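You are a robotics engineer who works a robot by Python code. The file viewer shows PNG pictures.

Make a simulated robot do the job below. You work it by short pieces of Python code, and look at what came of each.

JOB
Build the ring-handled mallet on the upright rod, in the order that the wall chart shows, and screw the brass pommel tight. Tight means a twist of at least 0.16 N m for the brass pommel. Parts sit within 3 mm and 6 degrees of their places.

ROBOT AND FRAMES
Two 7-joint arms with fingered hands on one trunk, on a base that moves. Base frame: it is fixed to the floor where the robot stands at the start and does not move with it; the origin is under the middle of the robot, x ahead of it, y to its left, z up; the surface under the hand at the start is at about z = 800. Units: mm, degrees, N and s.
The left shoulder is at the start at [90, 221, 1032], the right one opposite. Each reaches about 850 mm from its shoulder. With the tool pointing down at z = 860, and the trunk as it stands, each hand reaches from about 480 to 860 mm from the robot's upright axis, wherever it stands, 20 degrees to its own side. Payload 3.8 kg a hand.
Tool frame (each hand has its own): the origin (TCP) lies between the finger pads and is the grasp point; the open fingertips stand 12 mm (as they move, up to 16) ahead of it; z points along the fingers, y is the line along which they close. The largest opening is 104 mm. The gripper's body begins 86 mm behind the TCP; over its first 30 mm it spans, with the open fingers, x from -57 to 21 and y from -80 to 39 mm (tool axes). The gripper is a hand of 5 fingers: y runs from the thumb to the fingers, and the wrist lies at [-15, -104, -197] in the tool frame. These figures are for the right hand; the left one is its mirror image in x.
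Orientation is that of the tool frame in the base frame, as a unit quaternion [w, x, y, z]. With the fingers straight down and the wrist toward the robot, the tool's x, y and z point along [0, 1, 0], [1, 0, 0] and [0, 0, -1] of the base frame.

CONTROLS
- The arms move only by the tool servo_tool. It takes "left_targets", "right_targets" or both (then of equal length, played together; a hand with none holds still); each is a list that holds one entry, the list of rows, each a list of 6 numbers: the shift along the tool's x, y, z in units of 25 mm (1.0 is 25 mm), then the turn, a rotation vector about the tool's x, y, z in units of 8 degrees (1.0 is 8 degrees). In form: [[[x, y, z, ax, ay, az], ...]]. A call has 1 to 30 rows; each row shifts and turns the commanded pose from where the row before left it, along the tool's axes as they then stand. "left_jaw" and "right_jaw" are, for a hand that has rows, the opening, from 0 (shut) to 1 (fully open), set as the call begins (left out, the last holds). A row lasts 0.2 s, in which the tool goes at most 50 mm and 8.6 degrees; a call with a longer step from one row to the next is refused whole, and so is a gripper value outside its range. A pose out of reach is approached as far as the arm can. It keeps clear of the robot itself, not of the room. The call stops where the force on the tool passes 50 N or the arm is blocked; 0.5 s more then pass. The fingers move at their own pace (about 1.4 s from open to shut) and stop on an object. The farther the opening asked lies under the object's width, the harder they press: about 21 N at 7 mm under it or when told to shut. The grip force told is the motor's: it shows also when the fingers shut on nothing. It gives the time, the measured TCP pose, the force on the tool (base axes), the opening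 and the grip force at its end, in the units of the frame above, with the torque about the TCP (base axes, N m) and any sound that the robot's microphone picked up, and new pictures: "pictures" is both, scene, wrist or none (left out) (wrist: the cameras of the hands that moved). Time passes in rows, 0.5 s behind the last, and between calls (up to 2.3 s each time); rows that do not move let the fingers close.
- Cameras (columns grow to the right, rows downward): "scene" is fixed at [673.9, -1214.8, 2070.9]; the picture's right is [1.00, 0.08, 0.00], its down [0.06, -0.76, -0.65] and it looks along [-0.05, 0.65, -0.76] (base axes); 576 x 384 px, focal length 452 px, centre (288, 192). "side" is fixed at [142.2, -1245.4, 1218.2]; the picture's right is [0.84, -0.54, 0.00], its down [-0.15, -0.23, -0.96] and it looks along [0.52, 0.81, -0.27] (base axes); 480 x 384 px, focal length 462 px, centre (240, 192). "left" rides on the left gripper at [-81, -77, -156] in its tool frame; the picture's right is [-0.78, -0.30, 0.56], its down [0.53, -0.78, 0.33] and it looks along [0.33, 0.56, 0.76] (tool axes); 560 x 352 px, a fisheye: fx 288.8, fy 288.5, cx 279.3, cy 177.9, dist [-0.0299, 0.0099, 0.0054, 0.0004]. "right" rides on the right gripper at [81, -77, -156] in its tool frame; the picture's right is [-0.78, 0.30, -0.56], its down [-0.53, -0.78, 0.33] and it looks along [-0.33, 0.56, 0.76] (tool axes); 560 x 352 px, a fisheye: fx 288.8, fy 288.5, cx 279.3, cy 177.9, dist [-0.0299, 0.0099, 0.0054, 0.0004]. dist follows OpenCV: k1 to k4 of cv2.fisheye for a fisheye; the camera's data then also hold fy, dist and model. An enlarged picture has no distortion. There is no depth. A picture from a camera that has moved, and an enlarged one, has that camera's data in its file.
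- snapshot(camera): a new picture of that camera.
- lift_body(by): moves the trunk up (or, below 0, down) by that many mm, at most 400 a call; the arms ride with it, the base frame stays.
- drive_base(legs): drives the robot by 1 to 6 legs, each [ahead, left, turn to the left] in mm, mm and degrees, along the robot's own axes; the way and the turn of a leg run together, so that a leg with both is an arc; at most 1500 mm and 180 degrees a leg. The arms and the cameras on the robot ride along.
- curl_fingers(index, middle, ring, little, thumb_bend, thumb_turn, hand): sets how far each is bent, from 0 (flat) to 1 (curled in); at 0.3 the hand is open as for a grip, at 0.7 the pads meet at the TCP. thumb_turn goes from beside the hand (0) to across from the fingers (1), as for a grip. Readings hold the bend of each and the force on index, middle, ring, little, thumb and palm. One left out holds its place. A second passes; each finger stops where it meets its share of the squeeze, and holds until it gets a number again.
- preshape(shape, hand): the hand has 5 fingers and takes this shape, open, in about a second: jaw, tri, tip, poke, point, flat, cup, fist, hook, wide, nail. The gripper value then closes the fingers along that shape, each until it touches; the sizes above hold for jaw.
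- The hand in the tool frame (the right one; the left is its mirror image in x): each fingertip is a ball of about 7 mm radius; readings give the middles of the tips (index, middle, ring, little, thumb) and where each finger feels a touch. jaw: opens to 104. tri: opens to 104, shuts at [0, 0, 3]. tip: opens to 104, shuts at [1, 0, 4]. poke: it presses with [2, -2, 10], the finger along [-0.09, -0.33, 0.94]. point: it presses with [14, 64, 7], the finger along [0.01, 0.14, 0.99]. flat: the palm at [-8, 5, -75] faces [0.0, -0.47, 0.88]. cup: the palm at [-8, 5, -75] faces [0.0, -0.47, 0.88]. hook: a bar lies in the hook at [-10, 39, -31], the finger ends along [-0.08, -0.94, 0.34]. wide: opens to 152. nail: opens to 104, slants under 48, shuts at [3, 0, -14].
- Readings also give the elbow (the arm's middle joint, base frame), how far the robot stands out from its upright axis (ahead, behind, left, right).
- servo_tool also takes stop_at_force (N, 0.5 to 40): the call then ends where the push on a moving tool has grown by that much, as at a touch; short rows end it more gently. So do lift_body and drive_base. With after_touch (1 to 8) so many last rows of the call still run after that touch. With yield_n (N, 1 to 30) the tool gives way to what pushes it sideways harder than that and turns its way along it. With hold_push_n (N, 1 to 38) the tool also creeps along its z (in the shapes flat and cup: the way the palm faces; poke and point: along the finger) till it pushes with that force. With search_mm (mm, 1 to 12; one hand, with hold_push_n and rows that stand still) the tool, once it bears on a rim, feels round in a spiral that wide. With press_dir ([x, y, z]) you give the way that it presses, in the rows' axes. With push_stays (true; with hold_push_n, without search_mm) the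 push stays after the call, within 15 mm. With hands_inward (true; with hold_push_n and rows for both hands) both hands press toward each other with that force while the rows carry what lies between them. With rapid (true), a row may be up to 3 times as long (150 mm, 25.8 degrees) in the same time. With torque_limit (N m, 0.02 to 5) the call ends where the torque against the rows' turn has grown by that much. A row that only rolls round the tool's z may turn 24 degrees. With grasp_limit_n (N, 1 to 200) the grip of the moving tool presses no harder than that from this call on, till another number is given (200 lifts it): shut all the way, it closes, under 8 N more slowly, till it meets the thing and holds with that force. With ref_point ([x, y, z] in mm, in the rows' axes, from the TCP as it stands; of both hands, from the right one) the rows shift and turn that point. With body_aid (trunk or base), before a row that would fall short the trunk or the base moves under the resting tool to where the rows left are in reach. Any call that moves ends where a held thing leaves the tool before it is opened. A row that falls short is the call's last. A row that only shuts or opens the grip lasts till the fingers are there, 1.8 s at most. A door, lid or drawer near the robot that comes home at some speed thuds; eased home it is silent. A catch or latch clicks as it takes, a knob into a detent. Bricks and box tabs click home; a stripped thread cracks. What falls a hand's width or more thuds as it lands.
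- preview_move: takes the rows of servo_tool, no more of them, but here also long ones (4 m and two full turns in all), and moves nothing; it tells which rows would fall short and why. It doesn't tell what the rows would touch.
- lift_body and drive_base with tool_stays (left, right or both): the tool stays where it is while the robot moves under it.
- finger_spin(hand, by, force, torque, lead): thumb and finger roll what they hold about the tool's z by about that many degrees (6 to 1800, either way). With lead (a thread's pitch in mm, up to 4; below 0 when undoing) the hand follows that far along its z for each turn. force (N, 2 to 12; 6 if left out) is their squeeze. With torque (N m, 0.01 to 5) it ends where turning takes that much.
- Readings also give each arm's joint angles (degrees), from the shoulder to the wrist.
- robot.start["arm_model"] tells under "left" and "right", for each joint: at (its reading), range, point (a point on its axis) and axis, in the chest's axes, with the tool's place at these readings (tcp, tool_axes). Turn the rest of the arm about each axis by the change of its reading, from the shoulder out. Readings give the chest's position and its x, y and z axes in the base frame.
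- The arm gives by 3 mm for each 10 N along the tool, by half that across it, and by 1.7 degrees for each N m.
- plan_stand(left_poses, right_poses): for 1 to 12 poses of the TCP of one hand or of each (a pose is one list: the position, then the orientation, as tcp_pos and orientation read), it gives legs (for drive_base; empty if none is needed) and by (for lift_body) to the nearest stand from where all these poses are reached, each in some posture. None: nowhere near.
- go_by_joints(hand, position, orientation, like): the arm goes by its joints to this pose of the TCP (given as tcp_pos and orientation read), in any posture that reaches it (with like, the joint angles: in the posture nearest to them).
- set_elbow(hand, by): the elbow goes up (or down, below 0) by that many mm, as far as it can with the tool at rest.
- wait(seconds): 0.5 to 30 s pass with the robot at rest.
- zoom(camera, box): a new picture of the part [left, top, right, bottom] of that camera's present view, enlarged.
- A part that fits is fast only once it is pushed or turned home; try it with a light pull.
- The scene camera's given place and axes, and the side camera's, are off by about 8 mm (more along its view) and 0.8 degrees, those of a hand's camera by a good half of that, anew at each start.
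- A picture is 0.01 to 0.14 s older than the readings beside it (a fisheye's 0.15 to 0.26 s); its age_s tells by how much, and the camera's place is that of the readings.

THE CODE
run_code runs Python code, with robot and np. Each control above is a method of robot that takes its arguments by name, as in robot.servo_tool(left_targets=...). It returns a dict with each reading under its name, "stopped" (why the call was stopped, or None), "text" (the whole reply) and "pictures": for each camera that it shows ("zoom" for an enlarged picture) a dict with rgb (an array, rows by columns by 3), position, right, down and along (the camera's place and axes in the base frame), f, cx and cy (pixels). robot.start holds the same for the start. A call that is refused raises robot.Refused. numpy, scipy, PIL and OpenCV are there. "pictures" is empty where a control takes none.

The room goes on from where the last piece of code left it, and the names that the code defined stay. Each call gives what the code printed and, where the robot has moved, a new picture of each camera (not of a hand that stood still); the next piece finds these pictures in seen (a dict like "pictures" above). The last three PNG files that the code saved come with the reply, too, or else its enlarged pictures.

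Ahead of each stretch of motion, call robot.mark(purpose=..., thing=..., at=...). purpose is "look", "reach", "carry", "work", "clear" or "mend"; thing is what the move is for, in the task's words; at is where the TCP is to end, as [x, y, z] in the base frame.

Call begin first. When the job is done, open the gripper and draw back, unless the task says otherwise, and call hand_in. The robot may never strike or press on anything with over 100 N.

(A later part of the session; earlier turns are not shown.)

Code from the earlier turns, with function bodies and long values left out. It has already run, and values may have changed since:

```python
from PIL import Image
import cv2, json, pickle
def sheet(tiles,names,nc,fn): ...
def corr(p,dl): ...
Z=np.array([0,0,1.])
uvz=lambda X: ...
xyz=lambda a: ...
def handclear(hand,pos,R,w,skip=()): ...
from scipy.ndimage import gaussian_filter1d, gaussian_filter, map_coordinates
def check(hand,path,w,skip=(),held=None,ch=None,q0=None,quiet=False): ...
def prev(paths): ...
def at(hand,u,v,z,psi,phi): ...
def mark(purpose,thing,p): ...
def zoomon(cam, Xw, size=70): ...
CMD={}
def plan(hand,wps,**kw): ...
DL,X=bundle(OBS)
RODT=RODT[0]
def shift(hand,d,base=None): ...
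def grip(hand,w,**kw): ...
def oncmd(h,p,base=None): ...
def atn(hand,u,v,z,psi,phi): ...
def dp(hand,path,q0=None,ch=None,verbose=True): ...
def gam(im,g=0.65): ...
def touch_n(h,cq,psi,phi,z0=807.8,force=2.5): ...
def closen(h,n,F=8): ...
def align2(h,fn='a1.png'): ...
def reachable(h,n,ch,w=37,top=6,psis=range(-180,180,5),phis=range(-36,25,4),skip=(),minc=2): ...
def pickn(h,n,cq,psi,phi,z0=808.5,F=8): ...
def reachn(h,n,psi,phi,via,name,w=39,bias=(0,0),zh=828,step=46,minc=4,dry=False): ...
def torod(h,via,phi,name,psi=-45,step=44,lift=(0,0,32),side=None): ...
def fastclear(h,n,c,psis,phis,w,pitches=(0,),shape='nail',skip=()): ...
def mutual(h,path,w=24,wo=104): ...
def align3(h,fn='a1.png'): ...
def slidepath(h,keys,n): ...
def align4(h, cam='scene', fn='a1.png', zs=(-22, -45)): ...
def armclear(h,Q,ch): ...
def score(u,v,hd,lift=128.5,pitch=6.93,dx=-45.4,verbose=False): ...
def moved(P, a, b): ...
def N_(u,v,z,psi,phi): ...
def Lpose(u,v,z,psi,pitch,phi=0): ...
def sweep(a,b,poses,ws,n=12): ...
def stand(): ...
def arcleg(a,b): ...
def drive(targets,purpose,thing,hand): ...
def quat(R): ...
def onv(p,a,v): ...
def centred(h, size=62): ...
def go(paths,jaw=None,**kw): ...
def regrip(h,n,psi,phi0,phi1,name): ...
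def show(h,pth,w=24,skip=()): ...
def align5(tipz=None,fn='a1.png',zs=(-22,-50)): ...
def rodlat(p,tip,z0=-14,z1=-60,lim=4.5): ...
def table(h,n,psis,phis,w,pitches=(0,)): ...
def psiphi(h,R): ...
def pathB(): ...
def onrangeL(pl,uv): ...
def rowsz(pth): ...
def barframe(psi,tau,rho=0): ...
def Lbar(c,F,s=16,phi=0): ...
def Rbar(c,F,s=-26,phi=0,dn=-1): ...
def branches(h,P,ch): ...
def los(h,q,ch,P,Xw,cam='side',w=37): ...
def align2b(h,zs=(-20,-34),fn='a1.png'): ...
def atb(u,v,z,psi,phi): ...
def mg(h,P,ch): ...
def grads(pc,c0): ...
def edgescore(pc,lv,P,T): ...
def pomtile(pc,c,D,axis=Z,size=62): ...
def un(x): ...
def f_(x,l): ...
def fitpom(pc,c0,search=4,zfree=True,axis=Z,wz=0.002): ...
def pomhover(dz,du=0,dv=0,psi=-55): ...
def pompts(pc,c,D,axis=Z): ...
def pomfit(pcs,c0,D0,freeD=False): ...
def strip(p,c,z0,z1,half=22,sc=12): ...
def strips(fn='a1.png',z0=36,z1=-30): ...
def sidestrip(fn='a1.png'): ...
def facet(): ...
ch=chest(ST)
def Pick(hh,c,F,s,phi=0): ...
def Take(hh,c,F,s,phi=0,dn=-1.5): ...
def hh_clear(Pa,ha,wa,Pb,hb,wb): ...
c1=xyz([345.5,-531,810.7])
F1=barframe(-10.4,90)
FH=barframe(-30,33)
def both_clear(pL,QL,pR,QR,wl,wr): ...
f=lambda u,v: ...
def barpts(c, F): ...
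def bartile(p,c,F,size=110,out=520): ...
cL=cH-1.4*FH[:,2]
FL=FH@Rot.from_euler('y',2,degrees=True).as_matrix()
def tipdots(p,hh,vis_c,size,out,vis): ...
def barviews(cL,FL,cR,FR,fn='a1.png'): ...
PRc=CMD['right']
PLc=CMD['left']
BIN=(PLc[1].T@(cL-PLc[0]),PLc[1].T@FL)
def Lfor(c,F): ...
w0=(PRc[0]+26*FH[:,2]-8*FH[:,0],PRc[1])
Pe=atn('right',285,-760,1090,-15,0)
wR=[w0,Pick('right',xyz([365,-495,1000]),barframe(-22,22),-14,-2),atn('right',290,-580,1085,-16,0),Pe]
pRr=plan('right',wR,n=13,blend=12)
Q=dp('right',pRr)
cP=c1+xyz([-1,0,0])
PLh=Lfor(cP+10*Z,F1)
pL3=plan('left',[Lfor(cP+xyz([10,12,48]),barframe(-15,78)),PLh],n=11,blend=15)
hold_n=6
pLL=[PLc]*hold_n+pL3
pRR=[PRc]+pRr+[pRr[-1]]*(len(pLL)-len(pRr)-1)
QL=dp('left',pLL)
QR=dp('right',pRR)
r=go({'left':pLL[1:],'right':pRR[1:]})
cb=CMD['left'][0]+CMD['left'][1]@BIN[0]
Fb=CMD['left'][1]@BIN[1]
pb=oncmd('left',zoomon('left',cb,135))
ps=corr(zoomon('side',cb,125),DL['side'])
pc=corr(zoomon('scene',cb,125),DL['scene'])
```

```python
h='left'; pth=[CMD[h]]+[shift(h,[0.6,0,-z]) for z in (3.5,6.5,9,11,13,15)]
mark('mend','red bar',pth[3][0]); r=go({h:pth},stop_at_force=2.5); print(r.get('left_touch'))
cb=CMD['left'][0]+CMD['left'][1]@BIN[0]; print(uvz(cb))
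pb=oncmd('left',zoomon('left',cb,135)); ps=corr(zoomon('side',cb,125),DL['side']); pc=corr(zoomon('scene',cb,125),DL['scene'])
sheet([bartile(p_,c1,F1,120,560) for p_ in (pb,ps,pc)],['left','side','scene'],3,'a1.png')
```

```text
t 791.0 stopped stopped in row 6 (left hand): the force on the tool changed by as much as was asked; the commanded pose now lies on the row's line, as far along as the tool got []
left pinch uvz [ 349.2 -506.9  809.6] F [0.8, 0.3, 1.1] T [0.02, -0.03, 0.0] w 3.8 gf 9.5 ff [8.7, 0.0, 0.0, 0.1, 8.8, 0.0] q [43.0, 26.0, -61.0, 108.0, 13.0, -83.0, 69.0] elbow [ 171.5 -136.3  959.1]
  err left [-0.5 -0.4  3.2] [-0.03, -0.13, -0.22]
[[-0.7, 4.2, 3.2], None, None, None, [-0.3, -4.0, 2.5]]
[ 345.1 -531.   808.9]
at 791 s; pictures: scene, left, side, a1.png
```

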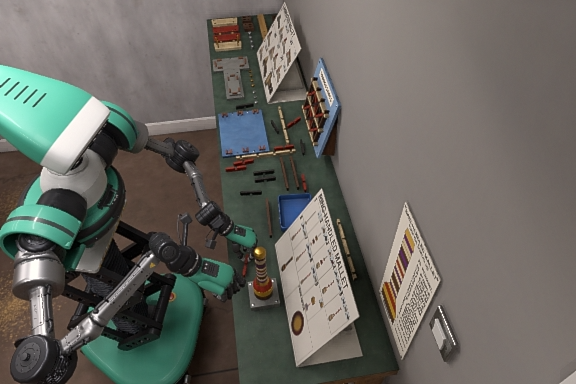

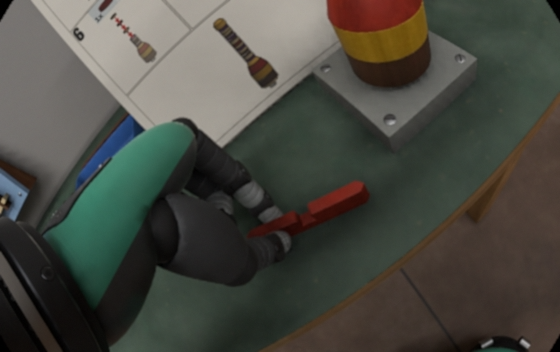

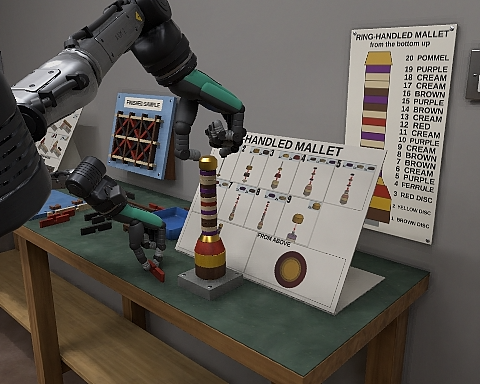

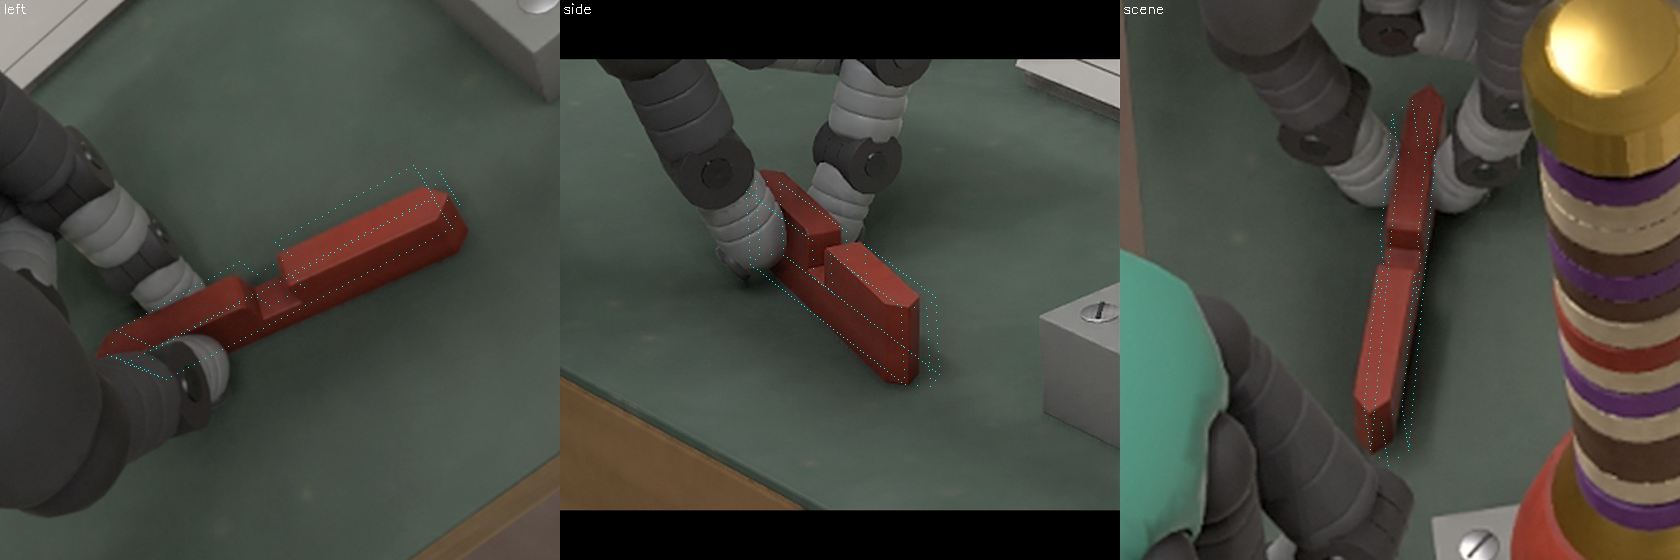

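```python
mark('clear','red bar',xyz([290,-380,960])); r=grip(h,32)
pth=[CMD[h],shift(h,[0,0,7]),shift(h,[0,0,20]),shift(h,[-2,4,42])]; r=go({h:pth}); assert r['stopped'] is None
pL=plan('left',[shift('left',[-10,40,50]),at('left',300,-370,960,-20,0)],n=6); pR=plan('right',[atn('right',255,-790,1080,-15,0)],n=6)
check('left',pL,104); check('right',pR,104); rr=prev({'left':pL,'right':pR}); print(rowsz(pL)); assert 'every row' in rr['text']
r=go({'left':pL,'right':pR},{'left':104,'right':104})
ps=corr(zoomon('side',c1,125),DL['side']); pc=corr(zoomon('scene',c1,125),DL['scene'])
pm=zoomon('side',xyz([390.7,-641.8,935]),330); pw=robot.zoom(camera='side',box=[335,20,480,250])['pictures']['zoom']
sheet([bartile(p_,c1,F1,120,500) for p_ in (ps,pc)],['side','scene'],2,'a1.png')
H=800; sheet([cv2.resize(gam(p_['rgb'],.8),(int(H*p_['rgb'].shape[1]/p_['rgb'].shape[0]),H),interpolation=cv2.INTER_CUBIC) for p_ in (pm,pw)],['mallet','chart'],2,'a2.png')
```

```text
t 792.7 stopped None []
left pinch uvz [ 348.6 -507.4  809.6] F [0.2, 0.2, -0.6] T [0.02, 0.01, 0.03] w 33.0 gf 0.0 ff [0.1, 0.0, 0.1, 0.1, 0.0, 0.0] q [43.0, 26.0, -61.0, 108.0, 13.0, -83.0, 69.0] elbow [ 171.7 -136.3  958.5]
t 793.9 stopped None []
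left pinch uvz [ 346.1 -502.9  851.3] F [-0.6, -0.8, -0.5] T [0.04, 0.0, -0.02] w 33.0 gf 0.2 ff [0.1, 0.1, 0.1, 0.0, 0.0, 0.0] q [45.0, 26.0, -58.0, 113.0, 16.0, -88.0, 68.0] elbow [ 177.2 -136.2  970.3]
  err left [-1.5 -0.5 -0.3] [-0.03, -0.13, -0.22]
left 6 rows {'hand': ((61.5, 'tip', 'bar17'), 1), 'arm': (137, 'table', 1), 'margin': [24, 20, 15, 8, 4, 2], 'q': [47.0, 52.0, -43.0, 141.0, 40.0, -96.0, 59.0]}
right 6 rows {'hand': ((99.0, 'tip', 'table'), 1), 'arm': (281, 'stack', 1), 'margin': [21, 21, 20, 19, 18, 18], 'q': [66.0, 78.0, -40.0, 125.0, 70.0, -83.0, 43.0]}
preview: every row is in reach
left fingertips at the last pose, as now bent (base frame): [[404.0, -288.0, 960.0], [378.0, -277.0, 1012.0], [377.0, -260.0, 1020.0], [377.0, -248.0, 1026.0], [358.0, -283.0, 961.0]]
right fingertips at the last pose, as now bent (base frame): [[463.0, -701.0, 1078.0], [437.0, -712.0, 1111.0], [433.0, -728.0, 1119.0], [432.0, -739.0, 1126.0], [416.0, -701.0, 1079.0]]
(np.float64(41.879616229881464), np.float64(4.101320008234657))
t 795.5 stopped None []
left pinch uvz [ 301.1 -369.9  961.2] F [-0.4, -0.1, 0.3] T [-0.02, 0.0, 0.01] w 91.1 gf 0.1 ff [0.0, 0.0, 0.0, 0.0, 0.0, 0.0] q [44.0, 51.0, -40.0, 141.0, 39.0, -98.0, 57.0] elbow [ 165.2  -22.4 1029.9]
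right pinch uvz [ 255.2 -788.6 1059.2] F [0.9, -0.5, 0.4] T [-0.02, 0.0, -0.01] w 98.4 gf 0.0 ff [0.0, 0.2, 0.1, 0.1, 0.0, 0.1] q [80.0, 80.0, -55.0, 126.0, 72.0, -80.0, 45.0] elbow [-134.4 -916.3 1168.2]
  err left [1.1 0.1 1.2] [-0.21, 0.15, -0.04]
  err right [ 0.1  3.3 -2.3] [0.26, 0.02, -0.17]
at 796 s; pictures: scene, right, left, side, a1.png, a2.png
```

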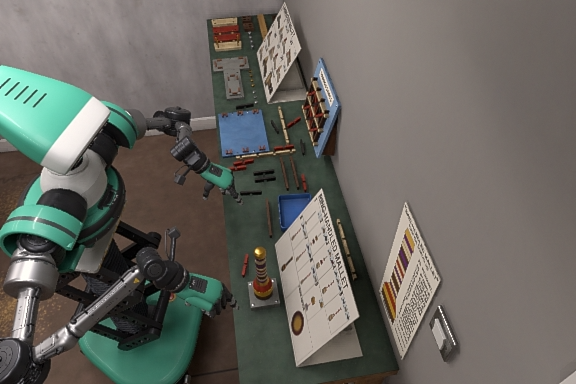

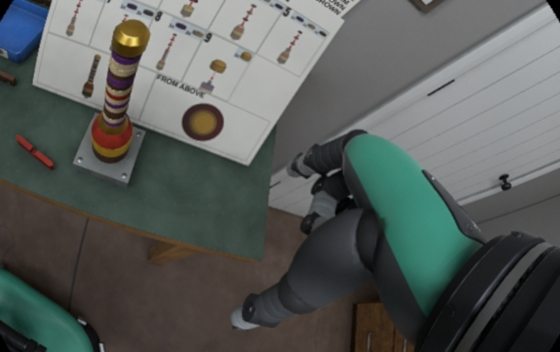

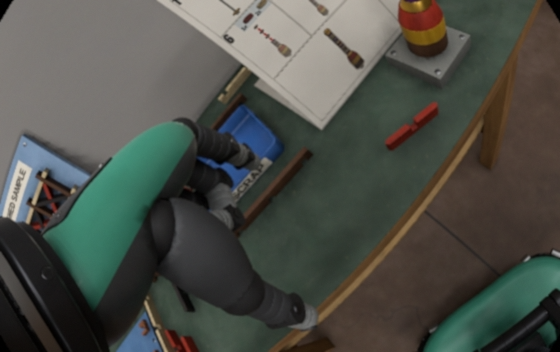

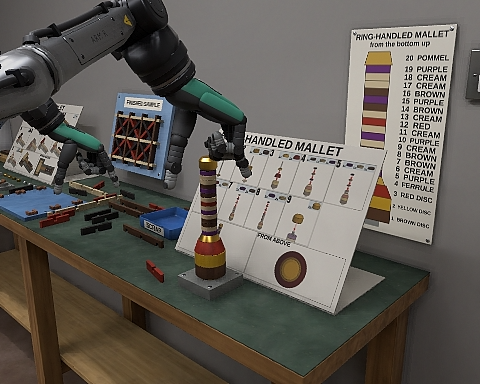

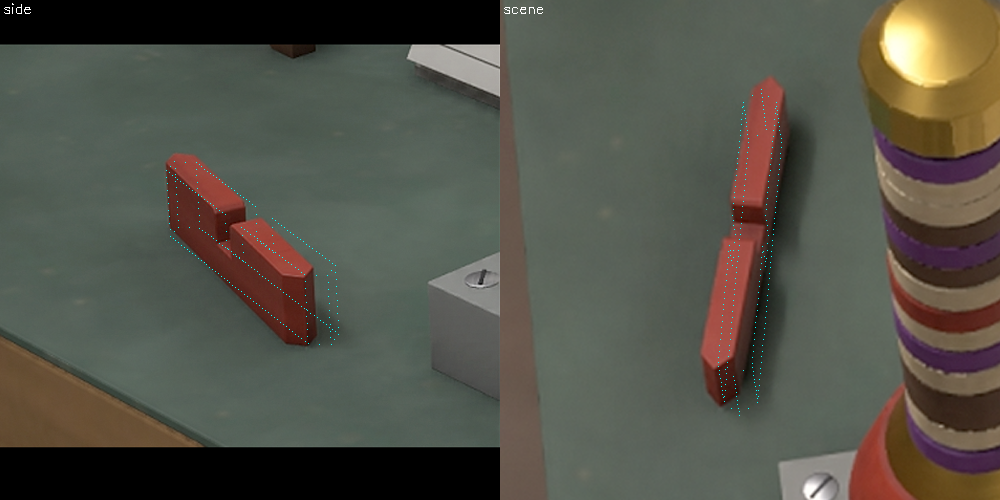

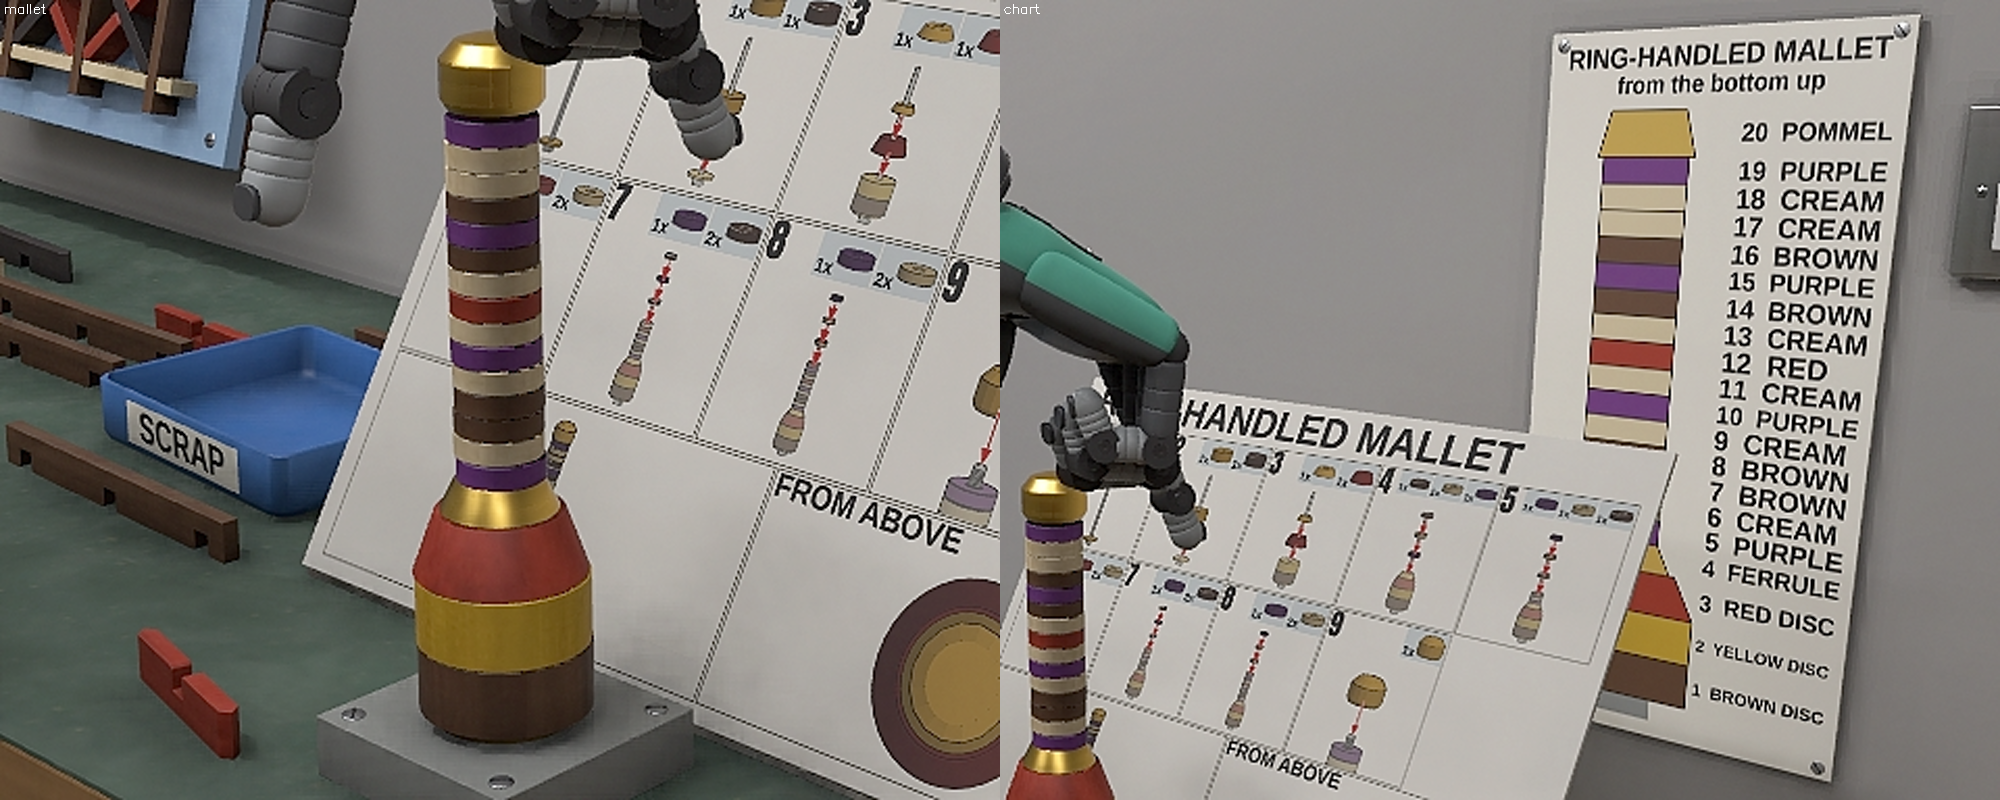

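```python
s0=robot.start['pictures']['scene']['rgb']; s1=robot.snapshot(camera='scene')['pictures']['scene']['rgb']
cr=lambda im:cv2.resize(gam(im[10:384,195:470],.8),None,fx=2.6,fy=2.6,interpolation=cv2.INTER_CUBIC)
a=s0.astype(float); b=s1.astype(float); b*=a[20:380,330:570].mean((0,1))/b[20:380,330:570].mean((0,1)); d=np.clip(np.abs(gaussian_filter(a-b,(.7,.7,0))).max(2)*4,0,255).astype(np.uint8)
sheet([cr(s0),cr(s1),cr(np.dstack([d]*3))],['start','now','difference'],3,'a1.png')
pz=zoomon('scene',xyz([560,30,802]),420); pr=zoomon('right',xyz([390.7,-641.8,965]),130)
sheet([cv2.resize(gam(pz['rgb'],.8),(900,600)),cv2.resize(gam(pr['rgb'],.8),(600,600))],['scene','right'],2,'a2.png')
```

```text
at 800 s; pictures: a2.png
```

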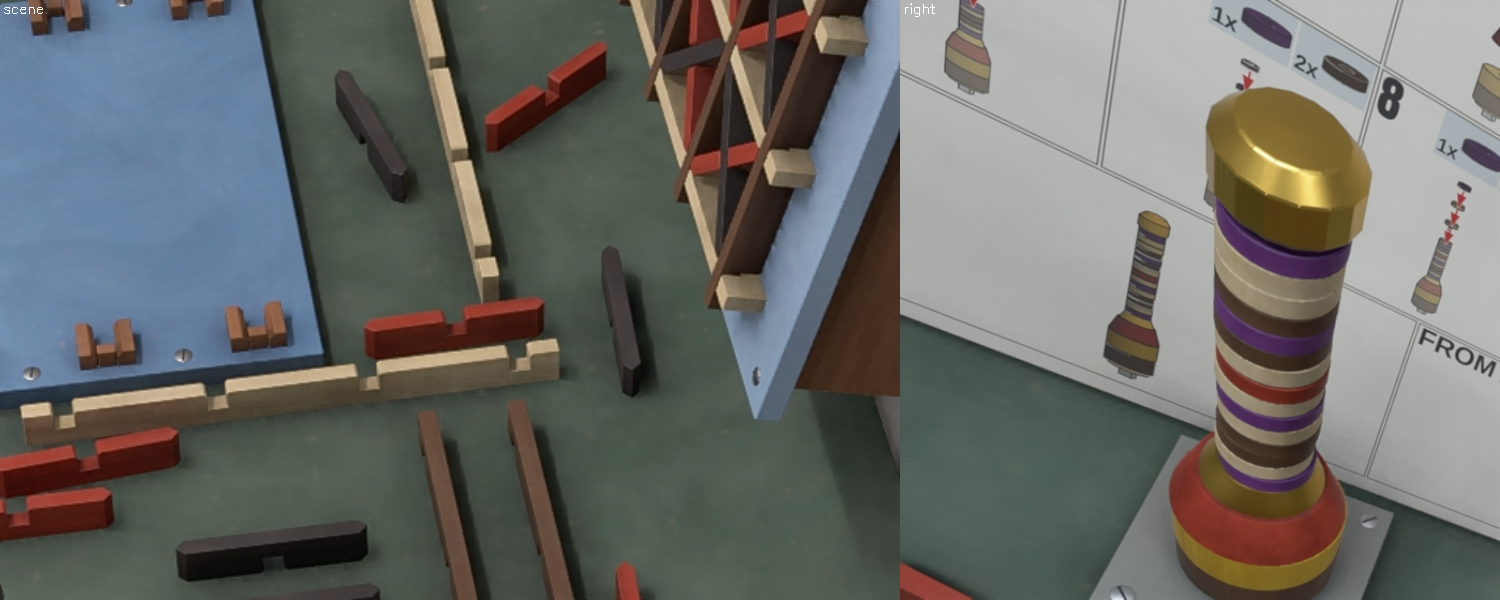

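```python
im=np.hstack([cr(s0),cr(s1),cr(np.dstack([d]*3))]); print(im.shape); Image.fromarray(cv2.resize(im,None,fx=.85,fy=.85,interpolation=cv2.INTER_AREA)).save('cmp.png')
```

```text
(972, 2145, 3)
at 800 s; pictures: cmp.png
```

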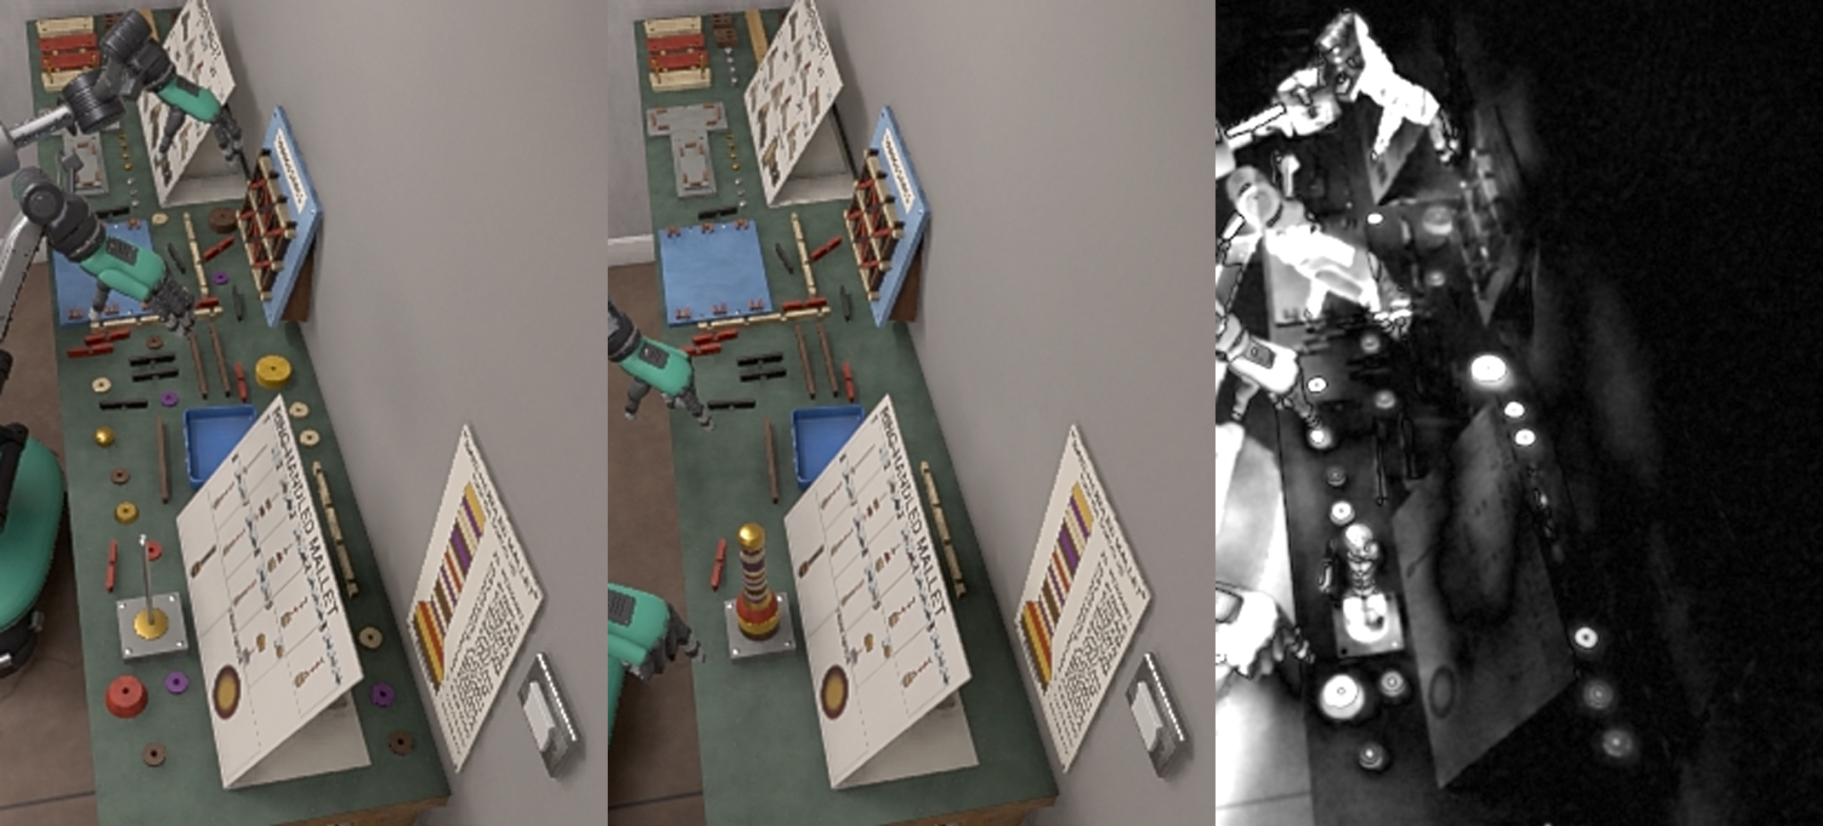

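Request:
hand_in()

```text
Handed in.
```

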